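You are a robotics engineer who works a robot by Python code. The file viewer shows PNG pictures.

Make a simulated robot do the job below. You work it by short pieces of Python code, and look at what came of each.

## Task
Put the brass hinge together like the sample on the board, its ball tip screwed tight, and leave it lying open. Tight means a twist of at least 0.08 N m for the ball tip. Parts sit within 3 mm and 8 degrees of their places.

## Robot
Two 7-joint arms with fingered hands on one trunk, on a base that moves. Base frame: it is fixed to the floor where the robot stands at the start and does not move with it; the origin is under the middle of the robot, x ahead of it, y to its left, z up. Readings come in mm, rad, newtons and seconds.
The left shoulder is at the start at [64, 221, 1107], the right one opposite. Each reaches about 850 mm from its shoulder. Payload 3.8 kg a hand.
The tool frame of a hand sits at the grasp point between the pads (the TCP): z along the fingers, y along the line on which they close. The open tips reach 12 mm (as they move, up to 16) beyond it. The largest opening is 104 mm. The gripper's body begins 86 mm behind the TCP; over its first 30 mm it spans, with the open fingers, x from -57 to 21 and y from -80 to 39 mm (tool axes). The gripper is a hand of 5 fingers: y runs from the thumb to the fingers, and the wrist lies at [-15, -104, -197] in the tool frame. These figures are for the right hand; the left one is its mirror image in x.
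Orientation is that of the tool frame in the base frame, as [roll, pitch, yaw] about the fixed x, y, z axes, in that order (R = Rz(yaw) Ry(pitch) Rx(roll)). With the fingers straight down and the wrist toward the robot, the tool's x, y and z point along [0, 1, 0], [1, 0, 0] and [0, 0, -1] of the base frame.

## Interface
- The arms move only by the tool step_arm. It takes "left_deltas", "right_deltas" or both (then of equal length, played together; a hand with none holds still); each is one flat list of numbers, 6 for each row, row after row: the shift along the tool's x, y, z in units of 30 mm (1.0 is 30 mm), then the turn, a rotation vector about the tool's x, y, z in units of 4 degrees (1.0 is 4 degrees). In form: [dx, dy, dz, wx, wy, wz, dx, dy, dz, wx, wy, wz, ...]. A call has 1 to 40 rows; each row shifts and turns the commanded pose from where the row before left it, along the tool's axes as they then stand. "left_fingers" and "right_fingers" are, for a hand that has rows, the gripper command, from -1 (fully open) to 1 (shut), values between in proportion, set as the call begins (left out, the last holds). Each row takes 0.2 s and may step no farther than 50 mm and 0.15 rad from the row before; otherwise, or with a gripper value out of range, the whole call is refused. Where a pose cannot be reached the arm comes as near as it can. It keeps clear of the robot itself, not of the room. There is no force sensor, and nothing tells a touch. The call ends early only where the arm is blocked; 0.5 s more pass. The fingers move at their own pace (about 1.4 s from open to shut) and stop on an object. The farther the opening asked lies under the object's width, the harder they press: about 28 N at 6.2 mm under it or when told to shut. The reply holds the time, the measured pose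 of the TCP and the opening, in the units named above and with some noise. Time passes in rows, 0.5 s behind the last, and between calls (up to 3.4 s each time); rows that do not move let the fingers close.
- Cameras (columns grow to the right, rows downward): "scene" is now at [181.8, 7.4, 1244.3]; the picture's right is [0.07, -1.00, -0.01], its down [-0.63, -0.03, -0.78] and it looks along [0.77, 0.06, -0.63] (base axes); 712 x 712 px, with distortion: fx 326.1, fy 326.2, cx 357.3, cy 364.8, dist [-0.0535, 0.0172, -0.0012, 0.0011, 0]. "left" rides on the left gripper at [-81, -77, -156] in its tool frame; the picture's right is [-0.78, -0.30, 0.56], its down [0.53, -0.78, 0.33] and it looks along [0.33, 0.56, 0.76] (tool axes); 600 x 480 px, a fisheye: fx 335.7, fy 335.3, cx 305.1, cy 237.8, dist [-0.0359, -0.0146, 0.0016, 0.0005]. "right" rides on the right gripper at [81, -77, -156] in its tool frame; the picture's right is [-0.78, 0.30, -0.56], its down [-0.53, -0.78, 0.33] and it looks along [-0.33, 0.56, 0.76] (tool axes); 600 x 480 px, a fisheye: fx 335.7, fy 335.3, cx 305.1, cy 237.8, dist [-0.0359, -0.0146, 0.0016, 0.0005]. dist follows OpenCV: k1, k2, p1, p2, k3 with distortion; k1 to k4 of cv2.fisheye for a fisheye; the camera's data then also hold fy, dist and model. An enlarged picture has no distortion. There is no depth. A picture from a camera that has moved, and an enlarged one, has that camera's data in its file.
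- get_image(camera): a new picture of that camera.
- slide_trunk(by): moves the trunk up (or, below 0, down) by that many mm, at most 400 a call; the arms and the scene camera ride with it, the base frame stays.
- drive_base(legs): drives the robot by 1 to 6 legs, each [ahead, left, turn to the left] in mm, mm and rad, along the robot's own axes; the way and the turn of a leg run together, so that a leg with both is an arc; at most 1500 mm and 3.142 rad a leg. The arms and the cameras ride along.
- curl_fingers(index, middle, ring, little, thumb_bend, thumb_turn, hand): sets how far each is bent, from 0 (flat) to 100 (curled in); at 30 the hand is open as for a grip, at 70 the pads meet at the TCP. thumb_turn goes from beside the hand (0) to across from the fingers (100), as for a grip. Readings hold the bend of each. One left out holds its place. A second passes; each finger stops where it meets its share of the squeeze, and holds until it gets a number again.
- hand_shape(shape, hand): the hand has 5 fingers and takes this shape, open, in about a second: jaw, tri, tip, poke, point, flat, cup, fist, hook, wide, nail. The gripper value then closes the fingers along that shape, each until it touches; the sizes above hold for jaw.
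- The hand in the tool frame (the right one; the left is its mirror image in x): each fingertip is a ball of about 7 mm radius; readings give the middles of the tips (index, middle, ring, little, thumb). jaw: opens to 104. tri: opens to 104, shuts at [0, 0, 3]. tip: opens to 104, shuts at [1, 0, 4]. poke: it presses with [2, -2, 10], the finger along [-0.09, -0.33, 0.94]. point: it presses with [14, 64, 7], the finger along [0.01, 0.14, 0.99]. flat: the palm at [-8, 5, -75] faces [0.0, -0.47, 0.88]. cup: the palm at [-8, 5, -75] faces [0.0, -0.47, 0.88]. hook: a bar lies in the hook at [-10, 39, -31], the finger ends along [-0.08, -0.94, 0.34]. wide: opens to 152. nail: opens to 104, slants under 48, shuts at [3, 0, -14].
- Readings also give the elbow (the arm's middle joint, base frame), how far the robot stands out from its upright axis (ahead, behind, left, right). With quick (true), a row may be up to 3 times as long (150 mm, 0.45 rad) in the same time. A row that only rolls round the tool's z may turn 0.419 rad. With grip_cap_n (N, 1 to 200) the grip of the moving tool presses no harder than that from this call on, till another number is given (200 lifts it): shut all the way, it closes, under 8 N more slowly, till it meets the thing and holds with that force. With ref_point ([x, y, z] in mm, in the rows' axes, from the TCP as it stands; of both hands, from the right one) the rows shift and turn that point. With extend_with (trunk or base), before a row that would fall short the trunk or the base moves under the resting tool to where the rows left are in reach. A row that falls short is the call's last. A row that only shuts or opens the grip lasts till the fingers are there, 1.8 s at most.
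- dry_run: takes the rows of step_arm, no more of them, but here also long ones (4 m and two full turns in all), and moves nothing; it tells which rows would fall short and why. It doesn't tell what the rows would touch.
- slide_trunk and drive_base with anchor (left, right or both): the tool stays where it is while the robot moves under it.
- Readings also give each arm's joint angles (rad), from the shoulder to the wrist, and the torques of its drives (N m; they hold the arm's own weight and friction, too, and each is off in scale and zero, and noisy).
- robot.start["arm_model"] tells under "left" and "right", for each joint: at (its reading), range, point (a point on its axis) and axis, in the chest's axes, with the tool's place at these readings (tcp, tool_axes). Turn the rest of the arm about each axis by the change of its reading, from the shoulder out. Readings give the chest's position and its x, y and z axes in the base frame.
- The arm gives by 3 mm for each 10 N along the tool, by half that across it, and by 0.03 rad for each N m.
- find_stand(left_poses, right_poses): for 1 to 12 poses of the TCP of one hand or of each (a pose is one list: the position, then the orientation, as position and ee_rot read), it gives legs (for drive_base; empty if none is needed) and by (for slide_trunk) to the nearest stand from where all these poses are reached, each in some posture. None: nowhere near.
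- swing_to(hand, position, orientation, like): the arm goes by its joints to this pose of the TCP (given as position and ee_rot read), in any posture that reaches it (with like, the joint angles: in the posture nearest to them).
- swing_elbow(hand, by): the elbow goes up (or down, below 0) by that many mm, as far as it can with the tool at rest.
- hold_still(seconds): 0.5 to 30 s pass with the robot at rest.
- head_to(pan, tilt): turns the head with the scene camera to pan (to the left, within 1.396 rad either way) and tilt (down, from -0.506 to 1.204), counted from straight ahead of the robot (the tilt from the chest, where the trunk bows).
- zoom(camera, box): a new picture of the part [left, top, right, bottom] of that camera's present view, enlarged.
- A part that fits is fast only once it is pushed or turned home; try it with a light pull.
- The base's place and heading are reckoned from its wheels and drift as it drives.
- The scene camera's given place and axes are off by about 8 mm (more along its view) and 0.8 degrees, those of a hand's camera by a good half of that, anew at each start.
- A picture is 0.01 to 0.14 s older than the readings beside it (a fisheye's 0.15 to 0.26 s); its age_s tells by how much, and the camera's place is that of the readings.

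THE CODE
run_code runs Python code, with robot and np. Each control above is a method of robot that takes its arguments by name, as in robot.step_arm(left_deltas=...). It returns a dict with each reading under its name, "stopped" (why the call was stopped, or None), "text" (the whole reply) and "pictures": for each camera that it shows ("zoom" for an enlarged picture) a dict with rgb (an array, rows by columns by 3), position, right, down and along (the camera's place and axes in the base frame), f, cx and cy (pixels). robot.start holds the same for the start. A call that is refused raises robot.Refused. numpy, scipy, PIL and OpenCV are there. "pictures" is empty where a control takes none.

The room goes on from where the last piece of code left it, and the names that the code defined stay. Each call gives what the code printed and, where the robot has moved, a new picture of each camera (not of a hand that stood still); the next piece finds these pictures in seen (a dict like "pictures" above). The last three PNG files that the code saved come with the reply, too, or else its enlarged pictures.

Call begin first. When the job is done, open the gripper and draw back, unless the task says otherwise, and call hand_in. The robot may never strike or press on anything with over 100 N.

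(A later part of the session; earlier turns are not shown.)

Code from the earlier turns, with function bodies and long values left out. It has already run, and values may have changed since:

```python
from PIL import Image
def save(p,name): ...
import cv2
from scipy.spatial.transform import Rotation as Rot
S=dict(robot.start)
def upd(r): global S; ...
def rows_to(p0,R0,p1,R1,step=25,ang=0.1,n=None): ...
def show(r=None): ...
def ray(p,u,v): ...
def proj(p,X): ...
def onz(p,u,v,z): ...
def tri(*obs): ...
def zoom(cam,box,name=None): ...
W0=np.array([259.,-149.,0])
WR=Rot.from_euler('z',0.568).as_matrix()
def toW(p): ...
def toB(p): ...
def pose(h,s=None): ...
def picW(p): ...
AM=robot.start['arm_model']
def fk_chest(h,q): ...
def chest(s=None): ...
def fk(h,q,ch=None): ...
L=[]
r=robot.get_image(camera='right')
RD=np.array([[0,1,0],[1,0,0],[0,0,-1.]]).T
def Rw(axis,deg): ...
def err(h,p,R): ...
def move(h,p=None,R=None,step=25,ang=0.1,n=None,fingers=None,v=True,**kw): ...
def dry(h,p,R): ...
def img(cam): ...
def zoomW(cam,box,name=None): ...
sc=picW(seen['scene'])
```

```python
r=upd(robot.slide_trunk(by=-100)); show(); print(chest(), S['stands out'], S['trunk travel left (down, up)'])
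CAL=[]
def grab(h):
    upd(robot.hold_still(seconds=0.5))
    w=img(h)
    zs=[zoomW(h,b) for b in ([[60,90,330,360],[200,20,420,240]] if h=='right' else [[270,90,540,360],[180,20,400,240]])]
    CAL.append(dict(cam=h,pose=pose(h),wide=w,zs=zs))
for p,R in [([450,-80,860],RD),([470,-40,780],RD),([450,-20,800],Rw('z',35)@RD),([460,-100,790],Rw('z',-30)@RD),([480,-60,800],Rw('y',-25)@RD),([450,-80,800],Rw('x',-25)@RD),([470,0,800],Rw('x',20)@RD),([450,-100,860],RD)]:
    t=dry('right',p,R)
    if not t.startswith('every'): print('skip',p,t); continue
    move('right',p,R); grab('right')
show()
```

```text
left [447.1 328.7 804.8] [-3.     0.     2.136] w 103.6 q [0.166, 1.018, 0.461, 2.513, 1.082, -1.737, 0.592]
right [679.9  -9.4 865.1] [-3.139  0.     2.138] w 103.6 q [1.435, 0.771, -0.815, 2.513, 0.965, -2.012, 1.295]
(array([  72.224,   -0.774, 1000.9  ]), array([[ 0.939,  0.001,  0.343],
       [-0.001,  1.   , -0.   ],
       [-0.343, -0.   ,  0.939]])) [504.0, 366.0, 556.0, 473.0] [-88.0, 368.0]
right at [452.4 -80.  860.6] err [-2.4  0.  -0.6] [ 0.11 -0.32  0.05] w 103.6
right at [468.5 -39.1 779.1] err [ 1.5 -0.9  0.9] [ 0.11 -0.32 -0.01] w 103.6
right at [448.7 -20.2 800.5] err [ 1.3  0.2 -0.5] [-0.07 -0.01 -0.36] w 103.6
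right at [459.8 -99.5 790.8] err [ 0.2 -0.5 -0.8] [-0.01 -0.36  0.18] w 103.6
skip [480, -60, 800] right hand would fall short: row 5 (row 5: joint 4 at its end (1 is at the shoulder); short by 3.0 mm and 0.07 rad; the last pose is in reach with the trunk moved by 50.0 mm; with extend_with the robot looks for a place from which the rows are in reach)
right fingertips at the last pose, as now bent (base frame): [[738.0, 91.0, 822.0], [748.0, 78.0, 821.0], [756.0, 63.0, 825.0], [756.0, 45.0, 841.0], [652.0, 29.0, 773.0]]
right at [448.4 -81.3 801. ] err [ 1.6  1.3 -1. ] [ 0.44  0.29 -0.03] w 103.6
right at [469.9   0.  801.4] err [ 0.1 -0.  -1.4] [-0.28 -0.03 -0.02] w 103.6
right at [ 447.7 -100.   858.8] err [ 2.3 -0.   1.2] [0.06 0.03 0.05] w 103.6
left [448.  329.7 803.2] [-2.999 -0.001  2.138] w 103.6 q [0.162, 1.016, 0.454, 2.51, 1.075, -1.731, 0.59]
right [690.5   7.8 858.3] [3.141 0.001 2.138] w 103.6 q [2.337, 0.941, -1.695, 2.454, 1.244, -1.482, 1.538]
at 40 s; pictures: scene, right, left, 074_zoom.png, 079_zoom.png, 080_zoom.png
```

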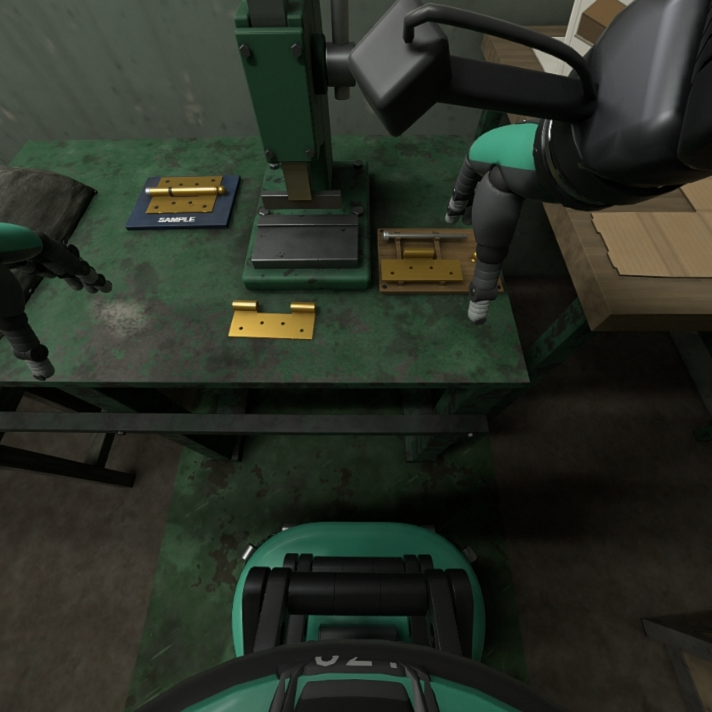

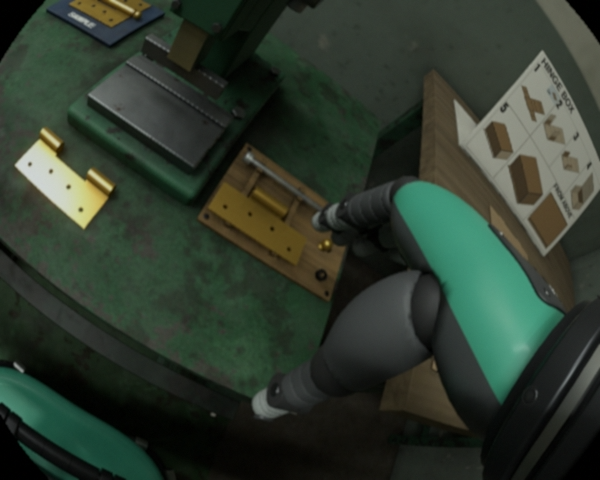

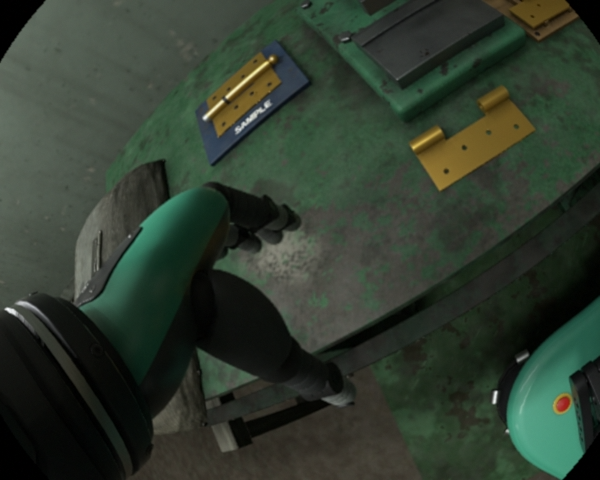

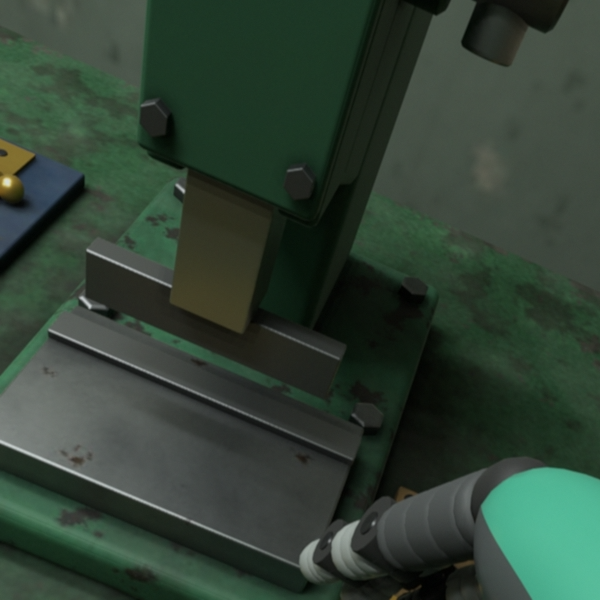

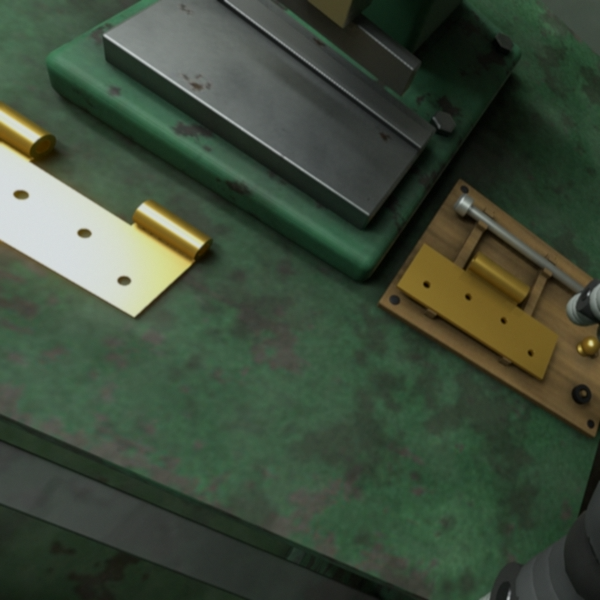

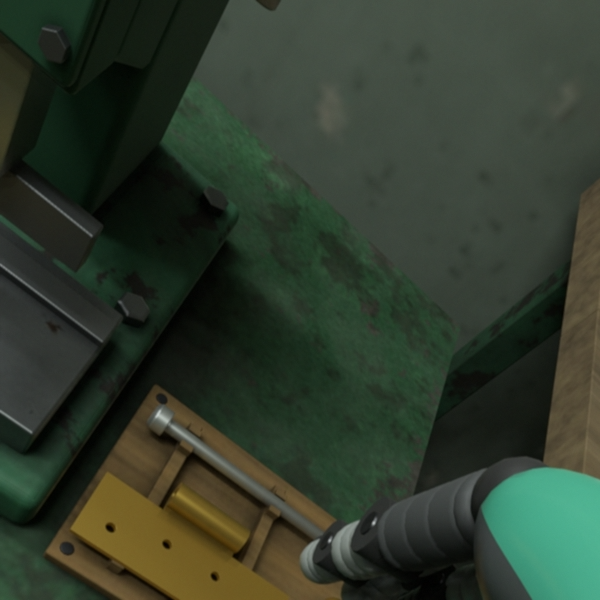

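```python
r=upd(robot.slide_trunk(by=90)); show(); print(chest(), S['stands out'], S['trunk travel left (down, up)'])
for p,R in [([450,300,860],RD),([470,260,780],RD),([450,240,800],Rw('z',-35)@RD),([460,320,790],Rw('z',30)@RD),([480,280,800],Rw('y',-25)@RD),([450,300,800],Rw('x',25)@RD),([470,230,800],Rw('x',-20)@RD),([450,330,830],RD)]:
    t=dry('left',p,R)
    if not t.startswith('every'): print('skip',p,t); continue
    move('left',p,R); grab('left')
for p,R in [([450,-100,830],RD),([480,-60,800],Rw('y',-25)@RD),([460,-30,740],RD),([450,-130,830],RD)]:
    t=dry('right',p,R)
    if not t.startswith('every'): print('skip',p,t); continue
    move('right',p,R); grab('right')
show()
sW=img('scene'); sZ=[zoomW('scene',b) for b in ([100,280,300,480],[250,280,450,480])]
Image.fromarray(np.zeros((8,8,3),np.uint8)).save('a.png')
```

```text
left [447.9 329.3 892.4] [-2.994  0.     2.137] w 103.6 q [0.183, 1.028, 0.222, 2.382, 0.997, -1.674, 0.578]
right [692.7   8.4 947.5] [-3.139  0.001  2.141] w 103.6 q [1.503, 0.853, -1.129, 2.337, 0.955, -1.73, 1.297]
(array([  31.945,    0.611, 1102.4  ]), array([[ 0.979,  0.001,  0.203],
       [-0.001,  1.   , -0.   ],
       [-0.203,  0.   ,  0.979]])) [524.0, 366.0, 554.0, 487.0] [-178.0, 278.0]
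left at [449.9 298.4 861.9] err [ 0.1  1.6 -1.9] [0.06 0.21 0.27] w 103.6
left at [470.2 260.8 779.9] err [-0.2 -0.8  0.1] [ 0.   -0.03 -0.36] w 103.6
left at [449.8 240.9 800.6] err [ 0.2 -0.9 -0.6] [ 0.2   0.18 -0.  ] w 103.6
left at [461.2 318.9 789.8] err [-1.2  1.1  0.2] [-0.08 -0.09  0.19] w 103.6
left at [480.1 279.5 801.7] err [-0.1  0.5 -1.7] [-0.17 -0.16  0.05] w 103.6
left at [451.3 299.4 799.7] err [-1.3  0.6  0.3] [ 0.19  0.03 -0.17] w 103.6
left at [469.1 231.9 796.1] err [ 0.9 -1.9  3.9] [-0.12 -0.03 -0.06] w 103.6
left at [451.3 327.7 831.7] err [-1.3  2.3 -1.7] [-0.29  0.03 -0.07] w 103.6
right at [450.5 -97.8 828.8] err [-0.5 -2.2  1.2] [-0.06  0.15 -0.24] w 103.6
right at [480.6 -61.1 800.9] err [-0.6  1.1 -0.9] [-0.23 -0.44  0.62] w 103.6
right at [459.4 -29.  740.2] err [ 0.6 -1.  -0.2] [ 0.   -0.15 -0.24] w 103.6
right at [ 450.6 -129.9  828.6] err [-0.6 -0.1  1.4] [-0.11  0.15 -0.24] w 103.6
left [463.  370.2 831.9] [ 3.141 -0.005  2.14 ] w 103.6 q [-0.068, 0.977, 0.26, 2.302, 0.791, -1.325, 0.478]
right [708.3 -15.8 829.6] [ 3.141 -0.002  2.135] w 103.6 q [1.246, 1.004, -1.283, 2.353, 0.637, -1.47, 1.309]
at 69 s; pictures: scene, right, left, a.png
```

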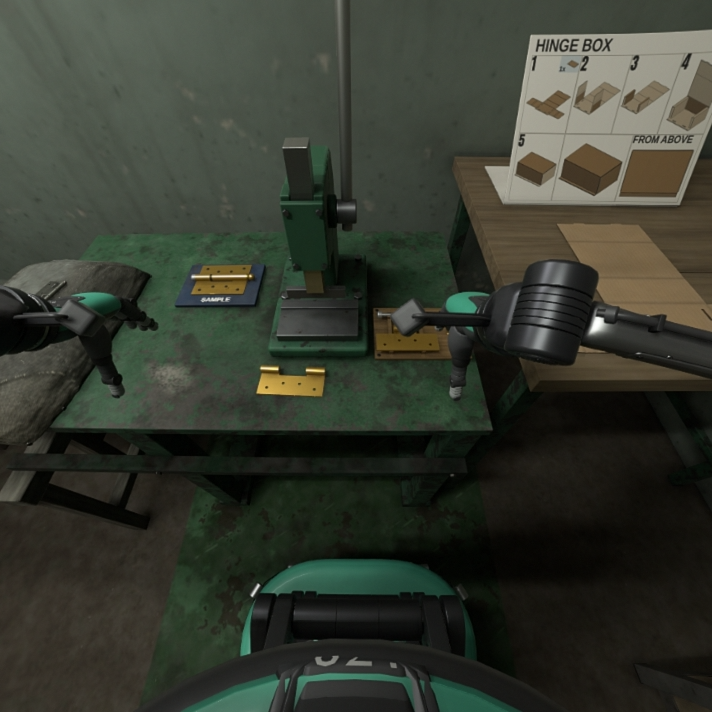

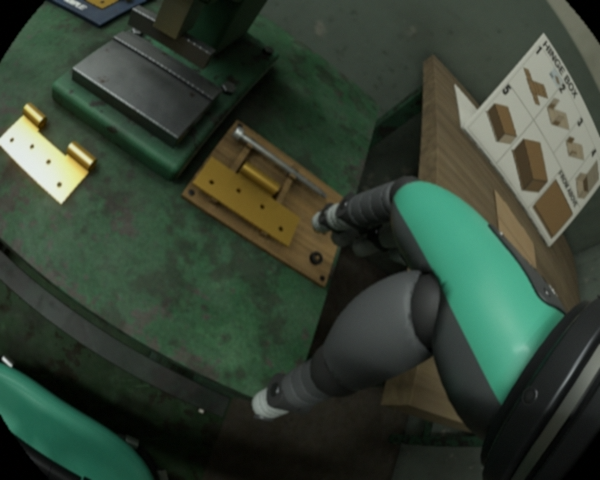

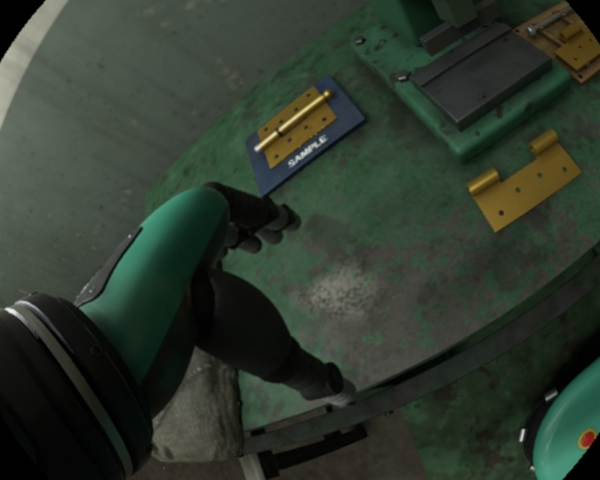

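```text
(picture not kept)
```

```python
from scipy.optimize import least_squares
import scipy.sparse as sp
def projN(p,X):
    X=X-p['position']; c=np.stack([X@p['right'],X@p['down'],X@p['along']],-1)
    x=c[...,0]/c[...,2];y=c[...,1]/c[...,2]; m=p.get('model'); fy=p.get('fy',p['f'])
    if m=='fisheye':
        r=np.hypot(x,y)+1e-12; th=np.arctan(r);k=p['dist']; td=th*(1+k[0]*th**2+k[1]*th**4+k[2]*th**6+k[3]*th**8); x=x*td/r;y=y*td/r
    elif m:
        k=p['dist'];r2=x*x+y*y; f=1+k[0]*r2+k[1]*r2*r2+k[4]*r2**3
        x,y=x*f+2*k[2]*x*y+k[3]*(r2+2*x*x), y*f+k[2]*(r2+2*y*y)+2*k[3]*x*y
    u=x*p['f']+p['cx'];v=y*fy+p['cy']
    bad=c[...,2]<=1; u=np.where(bad,-1e4,u)
    return np.stack([u,v],-1)
def rect(p,x0,x1,y0,y1,z,res):
    xs=np.arange(x1,x0,-res); ys=np.arange(y1,y0,-res)
    X=np.stack(np.broadcast_arrays(xs[:,None],ys[None,:],z),-1).astype(float)
    uv=projN(p,X).astype(np.float32)
    im=cv2.remap(p['rgb'],uv[...,0],uv[...,1],cv2.INTER_CUBIC)
    H,Wd=p['rgb'].shape[:2]
    ok=(uv[...,0]>2)&(uv[...,0]<Wd-3)&(uv[...,1]>2)&(uv[...,1]<H-3)
    return im,ok
def feat(im):
    f=np.log(im.astype(np.float32)+8)
    g=f[...,1]-f[...,0]+0.5*f[...,1]
    return cv2.GaussianBlur(g,(0,0),1.2)-cv2.GaussianBlur(g,(0,0),12)
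views=[]
for i,c in enumerate(CAL):
    for p in [c['wide']]+c['zs']: views.append((c['cam'],i,p))
for p in [sW]+sZ: views.append(('scene',len(CAL),p))
X0,X1,Y0,Y1,RES=400,720,-260,480,0.5
RE=[]
for cam,i,p in views:
    im,ok=rect(p,X0,X1,Y0,Y1,668,RES); RE.append((feat(im),ok))
def free(x,y):
    if x<440 or y<-220 or y>440: return False
    if 465<x<570 and 45<y<220: return False
    if x>552 and y<205: return False
    if x>660: return False
    return True
G=[(x,y) for x in range(440,700,20) for y in range(-220,460,20) if free(x,y)]
OBS=[];hw=32;sw=30
for gi,(x,y) in enumerate(G):
    r=int((X1-x)/RES);c=int((Y1-y)/RES)
    cand=[k for k in range(len(views)) if RE[k][1][r-hw:r+hw+1,c-hw:c+hw+1].all()]
    refs=[k for k in cand if views[k][0]!='scene' and 'model' not in views[k][2]]
    best=[]
    for ref in refs[::2][:6]:
        T=RE[ref][0][r-hw:r+hw+1,c-hw:c+hw+1]; o=[]
        for k in cand:
            I=RE[k][0][r-hw-sw:r+hw+sw+1,c-hw-sw:c+hw+sw+1]
            M=cv2.matchTemplate(I,T,cv2.TM_CCOEFF_NORMED); _,mx,_,(a,b)=cv2.minMaxLoc(M)
            if mx>0.8 and 0<a<2*sw and 0<b<2*sw:
                da=0.5*(M[b,a-1]-M[b,a+1])/(M[b,a-1]-2*M[b,a]+M[b,a+1]); db=0.5*(M[b-1,a]-M[b+1,a])/(M[b-1,a]-2*M[b,a]+M[b+1,a])
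                P=np.array([x-(b+db-sw)*RES,y-(a+da-sw)*RES,668.]); o.append((gi,k,P))
        if len(o)>len(best): best=o
    if len(best)>=4: OBS+=best
print(len(G),len(OBS),{c:sum(views[k][0]==c for _,k,_ in OBS) for c in('left','right','scene')})
```

```text
244 4373 {'left': 1909, 'right': 2084, 'scene': 380}
at 69 s; pictures: none, as the robot has not moved
```

```python
gi=np.array([o[0] for o in OBS]); vk=np.array([o[1] for o in OBS]); PP=np.array([o[2] for o in OBS])
ug,gi2=np.unique(gi,return_inverse=True)
camid=np.array([dict(left=0,right=1,scene=2)[views[k][0]] for k in vk]); sid=np.array([views[k][1] for k in vk])
O=np.array([views[k][2]['position'] for k in vk]); RC=np.array([np.stack([views[k][2][a] for a in('right','down','along')],1) for k in vk])
D=PP-O; D/=np.linalg.norm(D,axis=1)[:,None]; DC=np.einsum('nji,nj->ni',RC,D)
nS=len(CAL)+1
def plane_pts(x,per=True):
    c=x[:18].reshape(3,6); z=x[18]; s=x[21:21+6*nS].reshape(nS,6)
    cc=c[camid]+(s[sid] if per else 0)
    o=O+np.einsum('nij,nj->ni',RC,cc[:,:3])
    d=np.einsum('nij,nj->ni',RC,Rot.from_rotvec(np.radians(cc[:,3:])).apply(DC))
    n=np.array([-x[19]*1e-3,-x[20]*1e-3,1]); p0=np.array([500,100,z])
    t=((p0-o)@n)/(d@n); return o+d*t[:,None]
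wts=np.ones(len(OBS))
def resid(x):
    P=plane_pts(x)[:,:2]
    m=np.stack([np.bincount(gi2,P[:,j]*wts)/np.bincount(gi2,wts) for j in(0,1)],1)
    e=(P-m[gi2])*np.sqrt(wts)[:,None]
    c=x[:18].reshape(3,6); s=x[21:].reshape(nS,6)
    return np.concatenate([e.ravel()/0.3,(c/np.array([5,5,5,.5,.5,.5])).ravel(),(s/np.array([.15,.15,.15,.03,.03,.03])).ravel(),x[19:21]/2])
x=np.zeros(21+6*nS);x[18]=668
for it in range(4):
    sol=least_squares(resid,x);x=sol.x
    P=plane_pts(x)[:,:2]; m=np.stack([np.bincount(gi2,P[:,j]*wts)/np.bincount(gi2,wts) for j in(0,1)],1)
    e=np.linalg.norm(P-m[gi2],axis=1); wts=1/(1+(e/0.4)**2)**2+1e-6
    print(it,np.median(e),np.percentile(e,90),x[18:21])
print(x[:18].reshape(3,6)); print(x[21:].reshape(nS,6))
J=sol.jac; print(np.sqrt(np.diag(np.linalg.inv(J.T@J)))[:21])
xcal=x.copy()
```

```text
0 0.41741443394321176 0.684723364947058 [669.525   0.089  -0.821]
1 0.39464151052781166 0.739418387804443 [668.212   0.066  -1.505]
2 0.3794112421245189 0.8218338783339036 [668.245   0.007  -2.001]
3 0.3648089936950122 0.8878354383193008 [668.298  -0.099  -2.181]
[[-0.011 -1.101 -5.748 -0.024 -0.013 -0.153]
 [-0.969 -0.127  6.542  0.544 -0.195 -0.193]
 [-1.57   0.907  6.37  -0.651 -0.183 -0.341]]
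[[ 0.03   0.035  0.092  0.022  0.011 -0.087]
 [-0.248  0.118 -0.266 -0.016 -0.079 -0.042]
 [-0.085 -0.205 -0.225  0.023 -0.073  0.06 ]
 [ 0.096  0.069  0.163 -0.027  0.031  0.024]
 [-0.019 -0.111 -0.151  0.039  0.004 -0.008]
 [ 0.036  0.273 -0.278 -0.016 -0.019  0.051]
 [-0.242 -0.25   0.752  0.001  0.061  0.002]
 [-0.234  0.176 -0.208 -0.041 -0.064 -0.022]
 [-0.286 -0.179 -0.235  0.075 -0.042  0.01 ]
 [ 0.177  0.221  0.227 -0.067  0.048  0.083]
 [ 0.532 -0.127 -0.278 -0.037  0.107 -0.076]
 [-0.233  0.009  0.27   0.001 -0.07  -0.018]
 [ 0.209 -0.164  0.083  0.048  0.044 -0.005]
 [-0.094 -0.225  0.293  0.076 -0.021  0.004]
 [-0.071  0.289 -0.157 -0.056 -0.001  0.025]
 [ 0.151  0.136  0.106 -0.036  0.047 -0.004]
 [ 0.043 -0.481 -0.12   0.098 -0.018  0.021]
 [ 0.28   0.142 -0.05  -0.031  0.036  0.04 ]
 [-0.044  0.275 -0.016 -0.056 -0.002 -0.055]
 [-0.001  0.001  0.006 -0.002 -0.001 -0.001]]
[0.229 0.21  0.218 0.034 0.033 0.033 0.196 0.215 0.212 0.033 0.03  0.032 0.546 0.513 0.417 0.054 0.056 0.045 0.258 0.704 0.645]
at 69 s; pictures: none, as the robot has not moved
```

```python
P=plane_pts(x); m=np.stack([np.bincount(gi2,P[:,j]*wts)/np.bincount(gi2,wts) for j in(0,1,2)],1)
for k in range(len(views)):
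    s=vk==k
    if s.sum()>5 and k%1==0 and views[k][1] in (0,1,7,8,19):
        p=views[k][2]; d=projN(p,PP[s])-projN(p,PP[s]-(P[s]-m[gi2][s]))
        print(k,views[k][:2],p.get('model'),round(p['f']),s.sum(),np.median(d,0),np.std(d,0),np.median((P[s]-m[gi2][s])[:,:2],0))
```

```text
0 ('right', 0) fisheye 336 133 [-0.201 -0.149] [0.521 0.19 ] [0.082 0.28 ]
1 ('right', 0) None 530 77 [0.353 0.44 ] [0.202 0.214] [-0.137 -0.34 ]
3 ('right', 1) fisheye 336 107 [-0.086 -0.168] [0.205 0.229] [0.098 0.184]
4 ('right', 1) None 530 52 [0.437 0.369] [0.313 0.227] [-0.065 -0.275]
21 ('left', 7) fisheye 336 143 [-0.312 -0.413] [0.294 0.691] [0.679 0.14 ]
22 ('left', 7) None 545 124 [0.275 0.155] [0.553 1.323] [-0.207 -0.094]
23 ('left', 7) None 709 22 [0.236 0.178] [0.205 0.221] [-0.203 -0.072]
24 ('left', 8) fisheye 336 83 [-0.264 -0.275] [0.185 0.175] [0.372 0.099]
25 ('left', 8) None 545 68 [0.459 0.327] [0.302 0.173] [-0.288 -0.139]
26 ('left', 8) None 709 15 [0.108 0.434] [0.245 0.275] [-0.31   0.061]
57 ('scene', 19) radial 326 178 [-0.228 -0.211] [0.113 0.094] [0.488 0.545]
58 ('scene', 19) None 1109 128 [0.155 0.129] [0.249 0.242] [-0.09  -0.111]
59 ('scene', 19) None 1147 74 [0.294 0.456] [0.295 0.283] [-0.285 -0.157]
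at 69 s; pictures: none, as the robot has not moved
```

```python
D=np.zeros_like(PP)
for k in range(len(views)):
    s=np.where(vk==k)[0]; p=views[k][2]
    if len(s)==0: continue
    uv=projN(p,PP[s])+(0.5 if 'model' in p else 0.0)
    D[s]=[ray(p,*a)[1] for a in uv]
DC=np.einsum('nji,nj->ni',RC,D)
for it in range(4):
    sol=least_squares(resid,x);x=sol.x
    P=plane_pts(x)[:,:2]; m=np.stack([np.bincount(gi2,P[:,j]*wts)/np.bincount(gi2,wts) for j in(0,1)],1)
    e=np.linalg.norm(P-m[gi2],axis=1); wts=1/(1+(e/0.4)**2)**2+1e-6
    print(it,np.median(e),np.percentile(e,90),x[18:21])
print(x[:18].reshape(3,6)); print(np.std(x[21:].reshape(nS,6),0))
CC=dict(zip(('left','right','scene'),x[:18].reshape(3,6).copy()))
def cal(p,cam):
    q=dict(p); R=np.stack([p['right'],p['down'],p['along']],1); c=CC[cam]
    q['position']=p['position']+R@c[:3]; R2=R@Rot.from_rotvec(np.radians(c[3:])).as_matrix()
    q['right'],q['down'],q['along']=R2.T
    if 'model' in p: q['cx']=p['cx']-.5;q['cy']=p['cy']-.5
    q['cam']=cam
    return q
def cimg(cam): return cal(img(cam),cam)
def czoom(cam,box,name=None): return cal(zoomW(cam,box,name),cam)
def look(cam,X,half=40,name=None):
    "enlarged picture around the world point X, about +-half mm"
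    w=cimg(cam); X=np.array(X,float); uv=projN(w,X); d=np.linalg.norm(X-w['position'])
    H,Wd=w['rgb'].shape[:2]; r=min(max(half/d*w['f'],12),min(H,Wd)/2-1)
    u=np.clip(uv[0],r,Wd-r);v=np.clip(uv[1],r,H-r)
    return czoom(cam,[u-r,v-r,u+r,v+r],name)
move('right',[500,-140,800],Rw('z',0)@RD)
j1=look('right',[645,-135,685],100,'a.png')
s1=look('left',[780,345,685],100,'b.png')
a1=look('left',[517,130,672],80,'c.png')
```

```text
0 0.1464967074657017 0.4256939988947703 [668.25    0.37   -1.996]
1 0.13077448625772817 0.4158656528325754 [668.281   0.385  -1.986]
2 0.12750222928183588 0.41126175933536896 [668.275   0.447  -1.975]
3 0.12647773704858328 0.4111152936233817 [668.269   0.482  -1.971]
[[ 0.142 -1.539 -5.488 -0.07  -0.011 -0.203]
 [ 0.043  0.423  6.66   0.634 -0.388 -0.172]
 [-0.569  1.276  7.204 -0.613 -0.274 -0.363]]
[0.245 0.258 0.358 0.048 0.048 0.053]
right at [ 498.6 -140.5  799.2] err [1.4 0.5 0.8] [ 0.   -0.21 -0.24] w 103.6
at 70 s; pictures: scene, right, a.png, b.png, c.png
```

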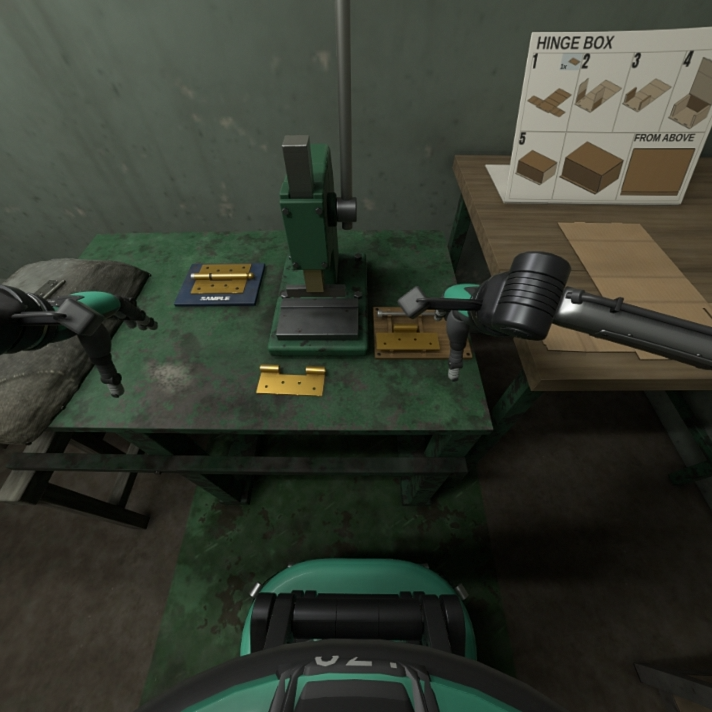

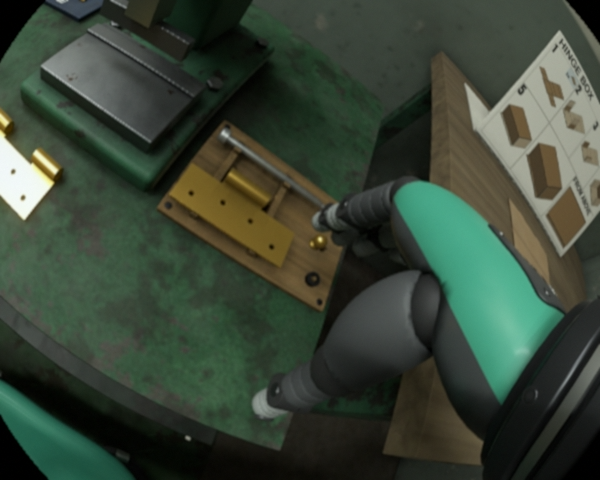

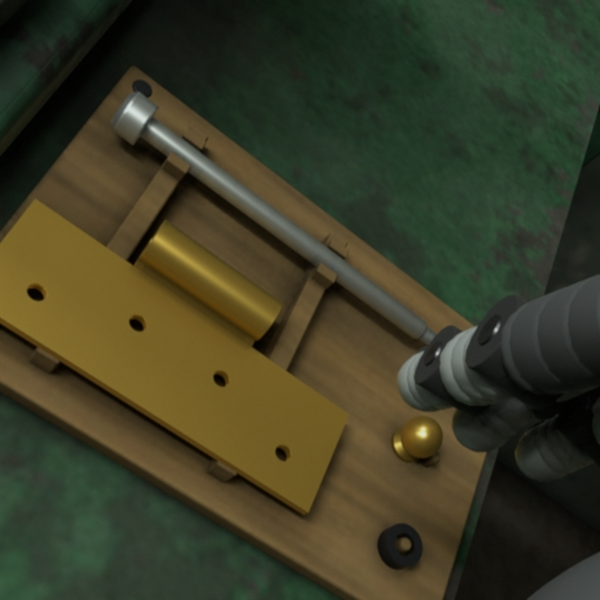

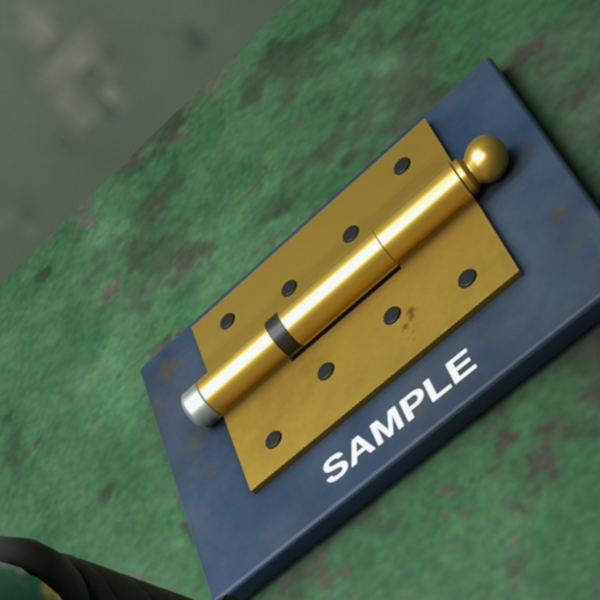

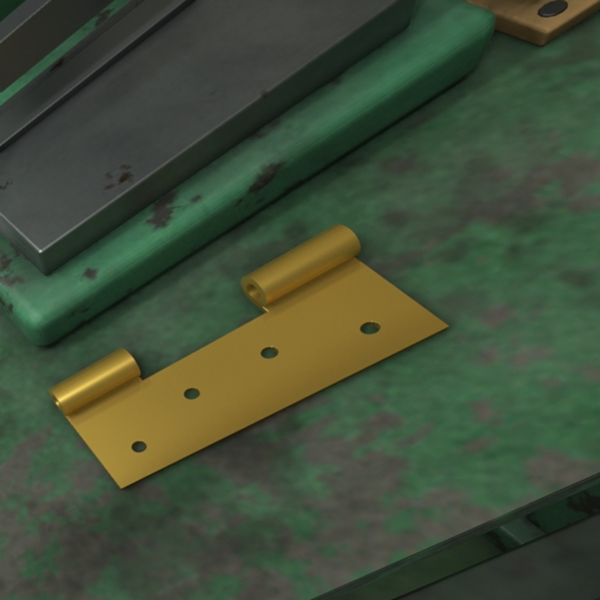

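```python
move('right',[455,-20,740],RD)
a2=look('right',[517,110,672],70,'a.png')
a3=look('scene',[517,130,672],75,'b.png')
move('right',[400,-150,800],RD)
j2=look('scene',[645,-135,685],100,'c.png')
```

```text
right at [455.  -18.9 740.2] err [ 0.  -1.1 -0.2] [-0.06  0.26  0.27] w 103.6
right at [ 401.2 -152.2  800.1] err [-1.2  2.2 -0.1] [ 0.29  0.09 -0.3 ] w 103.6
at 74 s; pictures: scene, right, a.png, b.png, c.png
```

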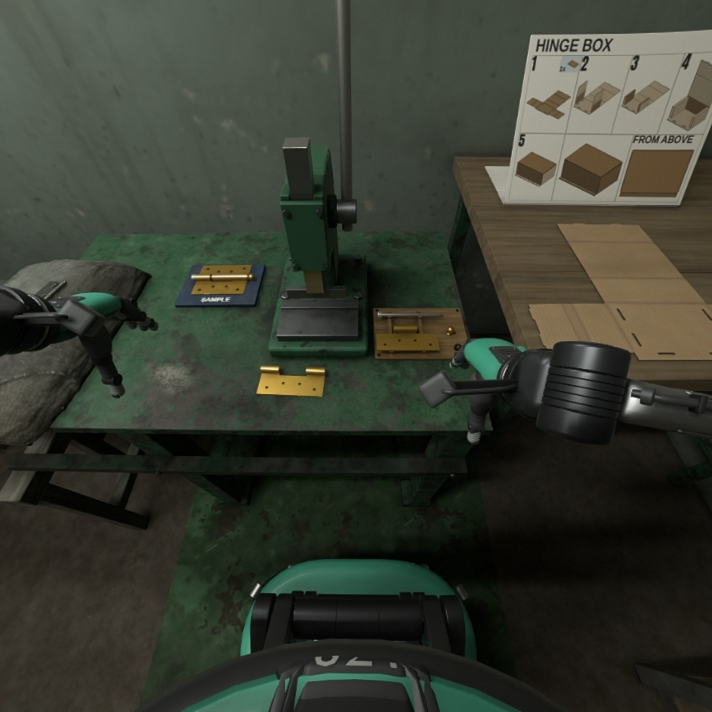

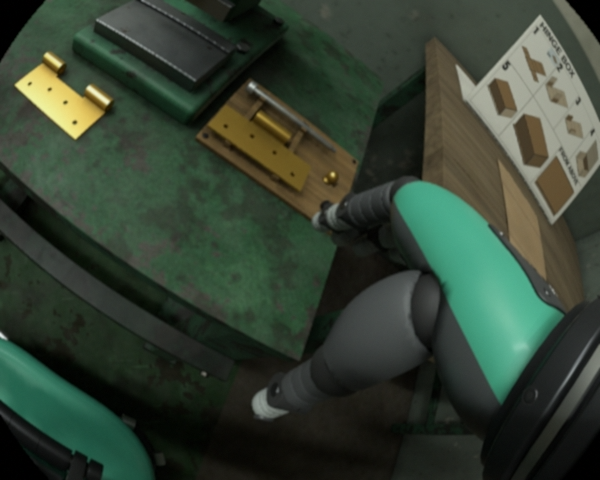

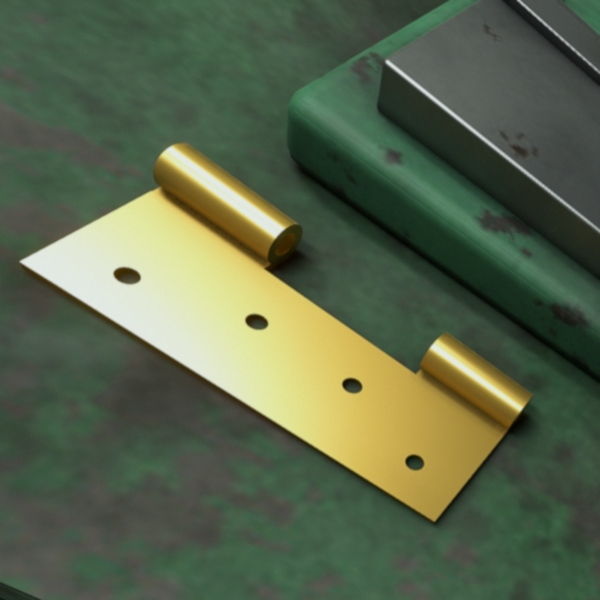

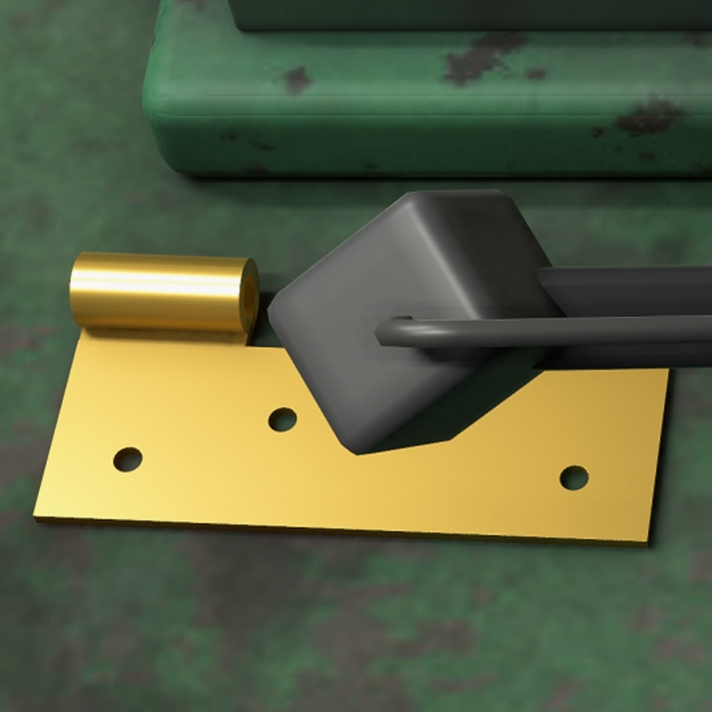

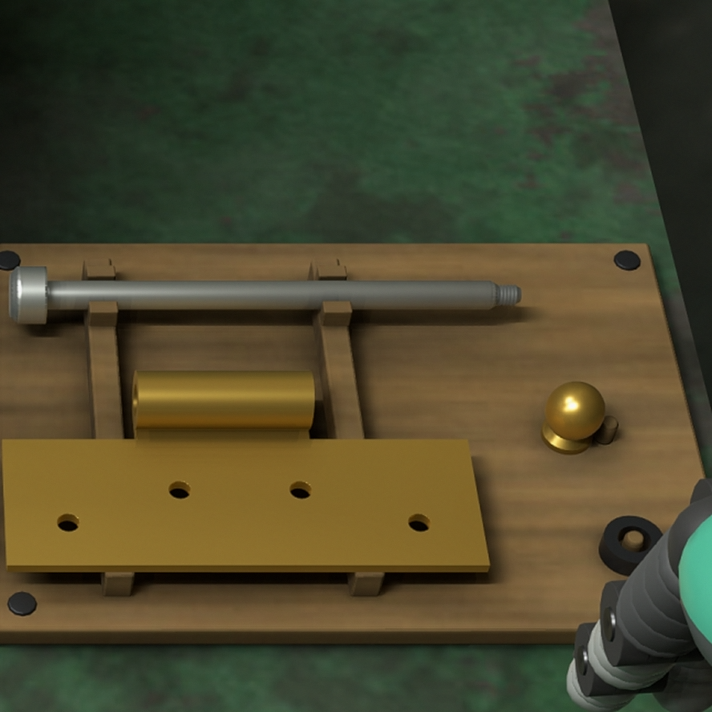

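```python
a3=look('scene',[517,130,672],75,'a.png')
b1=look('right',[640,-205,685],35,'b.png')
b2=look('scene',[630,-200,685],45,'c.png')
for n,pa,pb in [('h1',(139,446),(126,275)),('h2',(191,393),(256,321)),('h3',(269,352),(352,385)),('h4',(370,328),(414,462)),('cL',(121,488),(20,262)),('cR',(448,325),(436,520)),('gapL',(141,378),(265,267)),('gapR',(268,312),(417,373))]:
    print(n,*tri((a1,*pa),(a2,*pb)))
for n,pa,pb in [('h1',(36,292),(68,522)),('h2',(137,323),(179,489)),('h3',(221,378),(300,489)),('h4',(282,452),(419,522)),('cFR',(306,510),(490,566)),('cBR',(349,413),(469,440)),('cBL',(36,199),(3,439)),('ball',(422,437),(575,410)),('peg',(404,544),(632,538)),('screwBL',(142,89),(6,260))]:
    print(n,*tri((j1,*pa),(j2,*pb)))
```

```text
h1 [493.456 175.265 672.315] [0.758 0.758]
h2 [503.483 145.27  671.839] [0.726 0.726]
h3 [502.231 113.396 671.628] [0.665 0.665]
h4 [489.876  84.139 671.556] [0.584 0.584]
cL [480.502 192.084 671.71 ] [0.713 0.713]
cR [476.123  67.947 671.082] [0.512 0.512]
gapL [522.108 155.316 672.136] [0.862 0.862]
gapR [519.429 101.499 671.262] [0.084 0.084]
h1 [595.605 -53.07  674.925] [0.177 0.177]
h2 [608.792 -84.177 672.787] [0.428 0.428]
h3 [ 609.336 -117.552  672.655] [0.789 0.789]
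h4 [ 594.026 -147.032  678.42 ] [0.892 0.892]
cFR [ 581.422 -164.59   675.862] [0.774 0.774]
cBR [ 626.132 -165.313  674.791] [1.031 1.031]
cBL [625.502 -36.253 674.163] [0.173 0.173]
ball [ 628.523 -192.131  685.177] [1.069 1.069]
peg [ 589.08  -202.694  679.205] [1.174 1.174]
screwBL [706.131 -39.977 661.496] [0.468 0.468]
at 74 s; pictures: a.png, b.png, c.png
```

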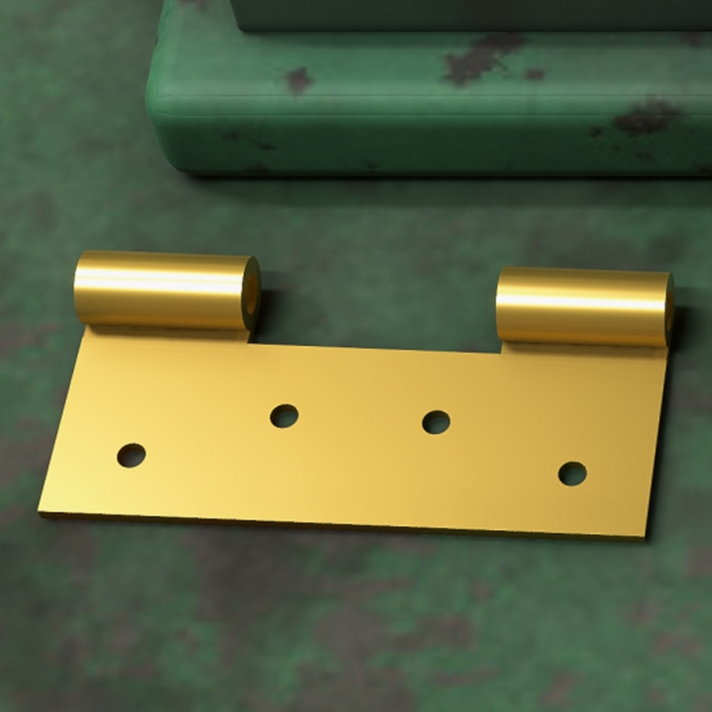

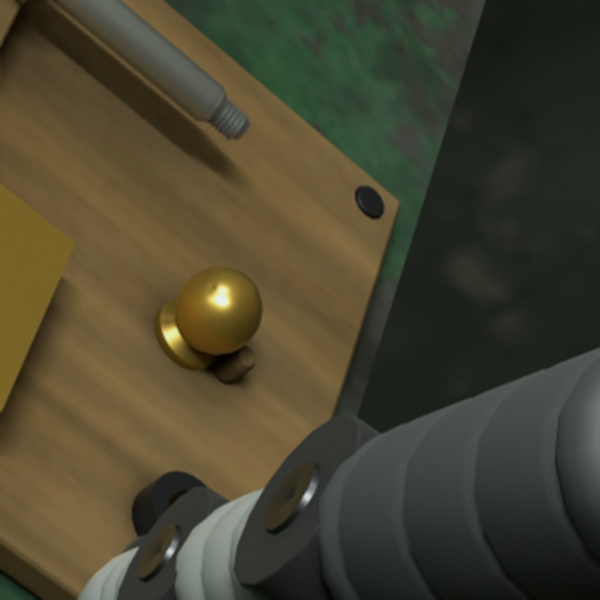

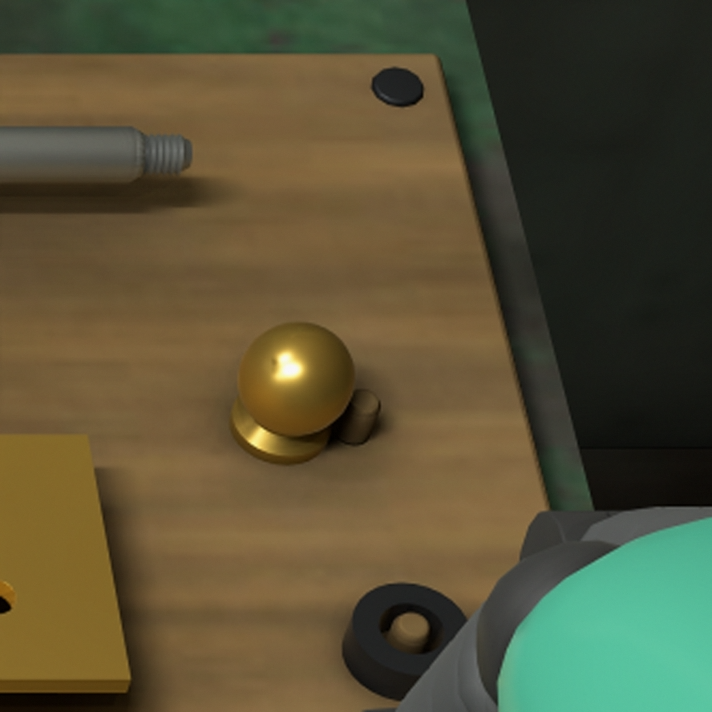

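```python
ZB=x[18:21].copy()
def zb(x_,y_): return ZB[0]+ZB[1]*1e-3*(x_-500)+ZB[2]*1e-3*(y_-100)
def rectb(p,x0=X0,x1=X1,y0=Y0,y1=Y1,res=RES,h=0):
    xs=np.arange(x1,x0,-res); ys=np.arange(y1,y0,-res)
    XX,YY=np.broadcast_arrays(xs[:,None],ys[None,:])
    uv=projN(p,np.stack([XX,YY,zb(XX,YY)+h],-1)).astype(np.float32)
    im=cv2.remap(p['rgb'],uv[...,0],uv[...,1],cv2.INTER_CUBIC)
    H,Wd=p['rgb'].shape[:2]
    return im,(uv[...,0]>2)&(uv[...,0]<Wd-3)&(uv[...,1]>2)&(uv[...,1]<H-3)
def adj(p,c):
    q=dict(p); R=np.stack([p['right'],p['down'],p['along']],1)
    q['position']=p['position']+R@c[:3]; q['right'],q['down'],q['along']=(R@Rot.from_rotvec(np.radians(c[3:])).as_matrix()).T
    return q
shots=x[21:].reshape(nS,6); st=[]; cols=[]
for cam,i,p in views:
    if cam=='scene': continue
    q=adj(cal(p,cam),shots[i]); im,ok=rectb(q); ok=cv2.erode(ok.astype(np.uint8),np.ones((25,25)))>0
    if 'model' in p and False: continue
    f=feat(im); f[~ok]=np.nan; st.append(f)
    if 'model' in p:
        c_=im.astype(np.float32); c_[~ok]=np.nan; cols.append(c_)
import warnings; warnings.filterwarnings('ignore')
MOS=np.nan_to_num(np.nanmedian(np.array(st),0)).astype(np.float32)
col=np.nan_to_num(np.nanmedian(np.array(cols),0)); del st,cols
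Image.fromarray(np.clip(col*1.6,0,255).astype(np.uint8)).save('a.png')
FREE=np.array([[free(X1-r*RES,Y1-c*RES) for c in range(MOS.shape[1])] for r in range(MOS.shape[0])])
def register(p,v=True,hw=22,sw=12,stepmm=10,prior=(0.7,0.12)):
    im,ok=rectb(p); F=feat(im); A=[];B=[]
    st=int(stepmm/RES)
    for r in range(hw+sw,F.shape[0]-hw-sw-1,st):
        for c in range(hw+sw,F.shape[1]-hw-sw-1,st):
            if not FREE[r,c] or not ok[r-hw-4:r+hw+5,c-hw-4:c+hw+5].all(): continue
            M=cv2.matchTemplate(MOS[r-hw-sw:r+hw+sw+1,c-hw-sw:c+hw+sw+1],F[r-hw:r+hw+1,c-hw:c+hw+1],cv2.TM_CCOEFF_NORMED); _,mx,_,(a,b)=cv2.minMaxLoc(M)
            if mx>0.75 and 0<a<2*sw and 0<b<2*sw:
                da=0.5*(M[b,a-1]-M[b,a+1])/(M[b,a-1]-2*M[b,a]+M[b,a+1]); db=0.5*(M[b-1,a]-M[b+1,a])/(M[b-1,a]-2*M[b,a]+M[b+1,a])
                x_,y_=X1-r*RES,Y1-c*RES; A.append([x_,y_,zb(x_,y_)])
                x_-=(b+db-sw)*RES;y_-=(a+da-sw)*RES; B.append([x_,y_,zb(x_,y_)])
    if len(A)<4:
        if v: print('reg',p.get('cam'),'too few',len(A))
        return None
    A=np.array(A);B=np.array(B); uv=projN(p,A); sc_=np.linalg.norm(A-p['position'],axis=1)[:,None]/p['f']
    def f(c): return np.concatenate([((projN(adj(p,c),B)-uv)*sc_).ravel()/0.2,c[:3]/prior[0],c[3:]/prior[1]])
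    c=least_squares(f,np.zeros(6),loss='soft_l1').x
    if v: print('reg',p.get('cam'),len(A),'shift',np.round(np.median(B-A,0)[:2],2),'c',np.round(c,2),'res',round(float(np.median(np.abs(f(c)[:-6]))*0.2),3))
    return c
def view(cam,X,half=40,name=None,regX=None,reghalf=110,v=True):
    "registered enlarged picture"
    big=look(cam,X if regX is None else regX,reghalf); c=register(big,v)
    p=look(cam,X,half,name)
    p=adj(p,c) if c is not None else p
    p['c']=c; return p
for n in('a1','a2','a3','j1','j2'):
    c=register(globals()[n]); 
    if c is not None: globals()[n+'r']=adj(globals()[n],c)
```

```text
reg left 69 shift [-0.96  0.49] c [-0.01  1.34 -0.62 -0.   -0.03 -0.08] res 0.067
reg right 31 shift [0.46 0.01] c [-0.98 -0.09  0.36  0.07  0.19  0.04] res 0.074
reg scene 17 shift [-0.16 -0.07] c [ 0.12  0.01 -0.19 -0.03  0.01  0.09] res 0.083
reg right too few 3
reg scene too few 0
at 74 s; pictures: a.png
```

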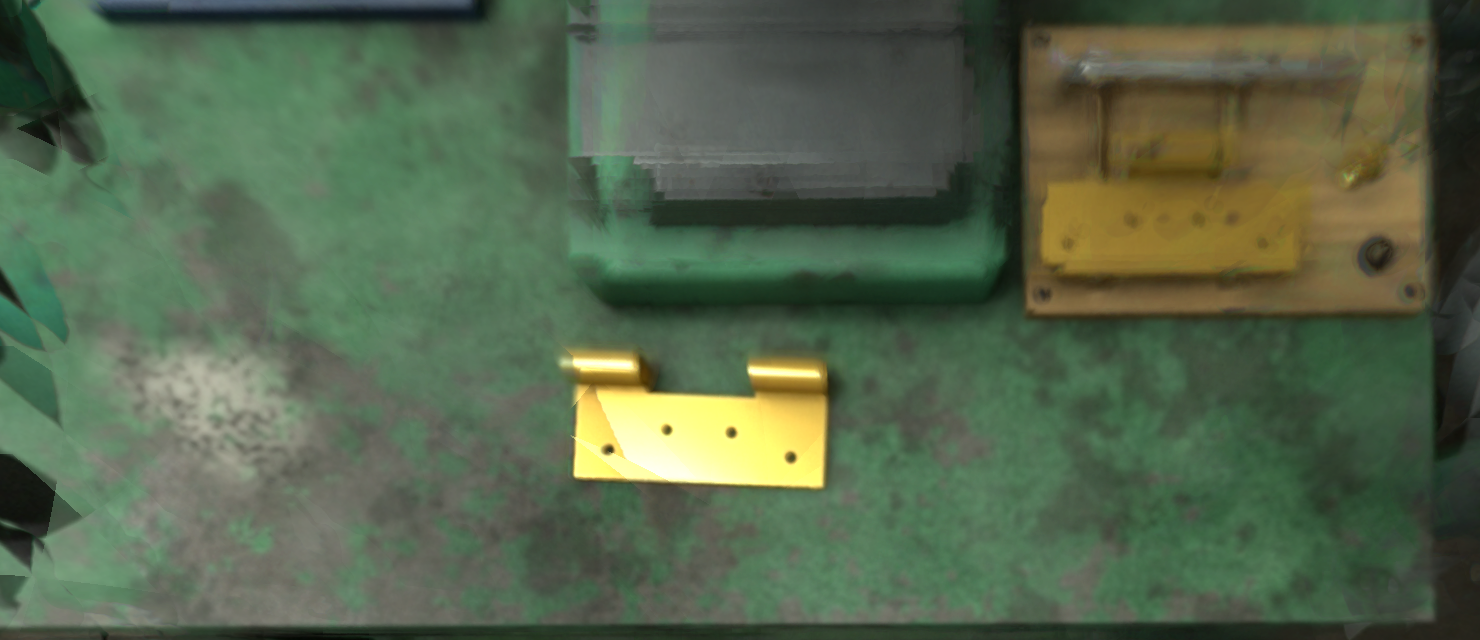

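```python
for n,pa,pb,pc in [('h1',(139,446),(126,275),(131,455)),('h2',(191,393),(256,321),(284,416)),('h3',(269,352),(352,385),(436,422)),('h4',(370,328),(414,462),(572,473)),('cL',(121,488),(20,262),(38,511)),('cR',(448,325),(436,520),(645,536)),('gapL',(141,378),(265,267),(247,343)),('gapR',(268,312),(417,373),(500,353))]:
    X,e=tri((a1r,*pa),(a2r,*pb),(a3r,*pc)); print(n,X,e,X[2]-zb(X[0],X[1]))
upd(robot.hold_still(seconds=0.5))
k1=view('left',[531,102,676],18,'a.png',regX=[490,130,668])
move('right',[470,20,730],RD); upd(robot.hold_still(seconds=1))
k2=view('right',[532,156,676],18,'b.png',regX=[490,130,668])
k3=view('right',[510,130,676],70,'c.png',regX=[490,130,668])
```

```text
h1 [493.547 175.416 671.441] [0.048 0.128 0.151] 3.3234330755543624
h2 [503.514 145.351 671.023] [0.1   0.181 0.209] 2.8420906328560704
h3 [502.146 113.497 671.104] [0.07  0.121 0.138] 2.8606832095847494
h4 [489.755  84.259 671.306] [0.073 0.112 0.14 ] 3.0103987975442124
cL [480.585 192.309 670.788] [0.079 0.028 0.096] 2.710366088231126
cR [475.789  68.199 670.859] [0.082 0.273 0.327] 2.5392179302414206
gapL [522.006 155.497 671.146] [0.492 0.164 0.578] 2.976028480527475
gapR [519.22  101.697 671.052] [0.472 0.552 0.081] 2.776587221403929
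reg left 184 shift [-0.88  0.45] c [-0.07  1.21 -0.28  0.02 -0.   -0.05] res 0.052
right at [470.6  18.9 730.3] err [-0.6  1.1 -0.3] [-0.11  0.03  0.22] w 103.6
reg right 519 shift [-0.06 -1.18] c [ 0.77  0.7  -0.97 -0.05  0.19 -0.02] res 0.111
reg right 515 shift [-0.06 -1.18] c [ 0.85  0.64 -0.93 -0.05  0.18 -0.03] res 0.112
at 77 s; pictures: scene, right, a.png, b.png, c.png
```

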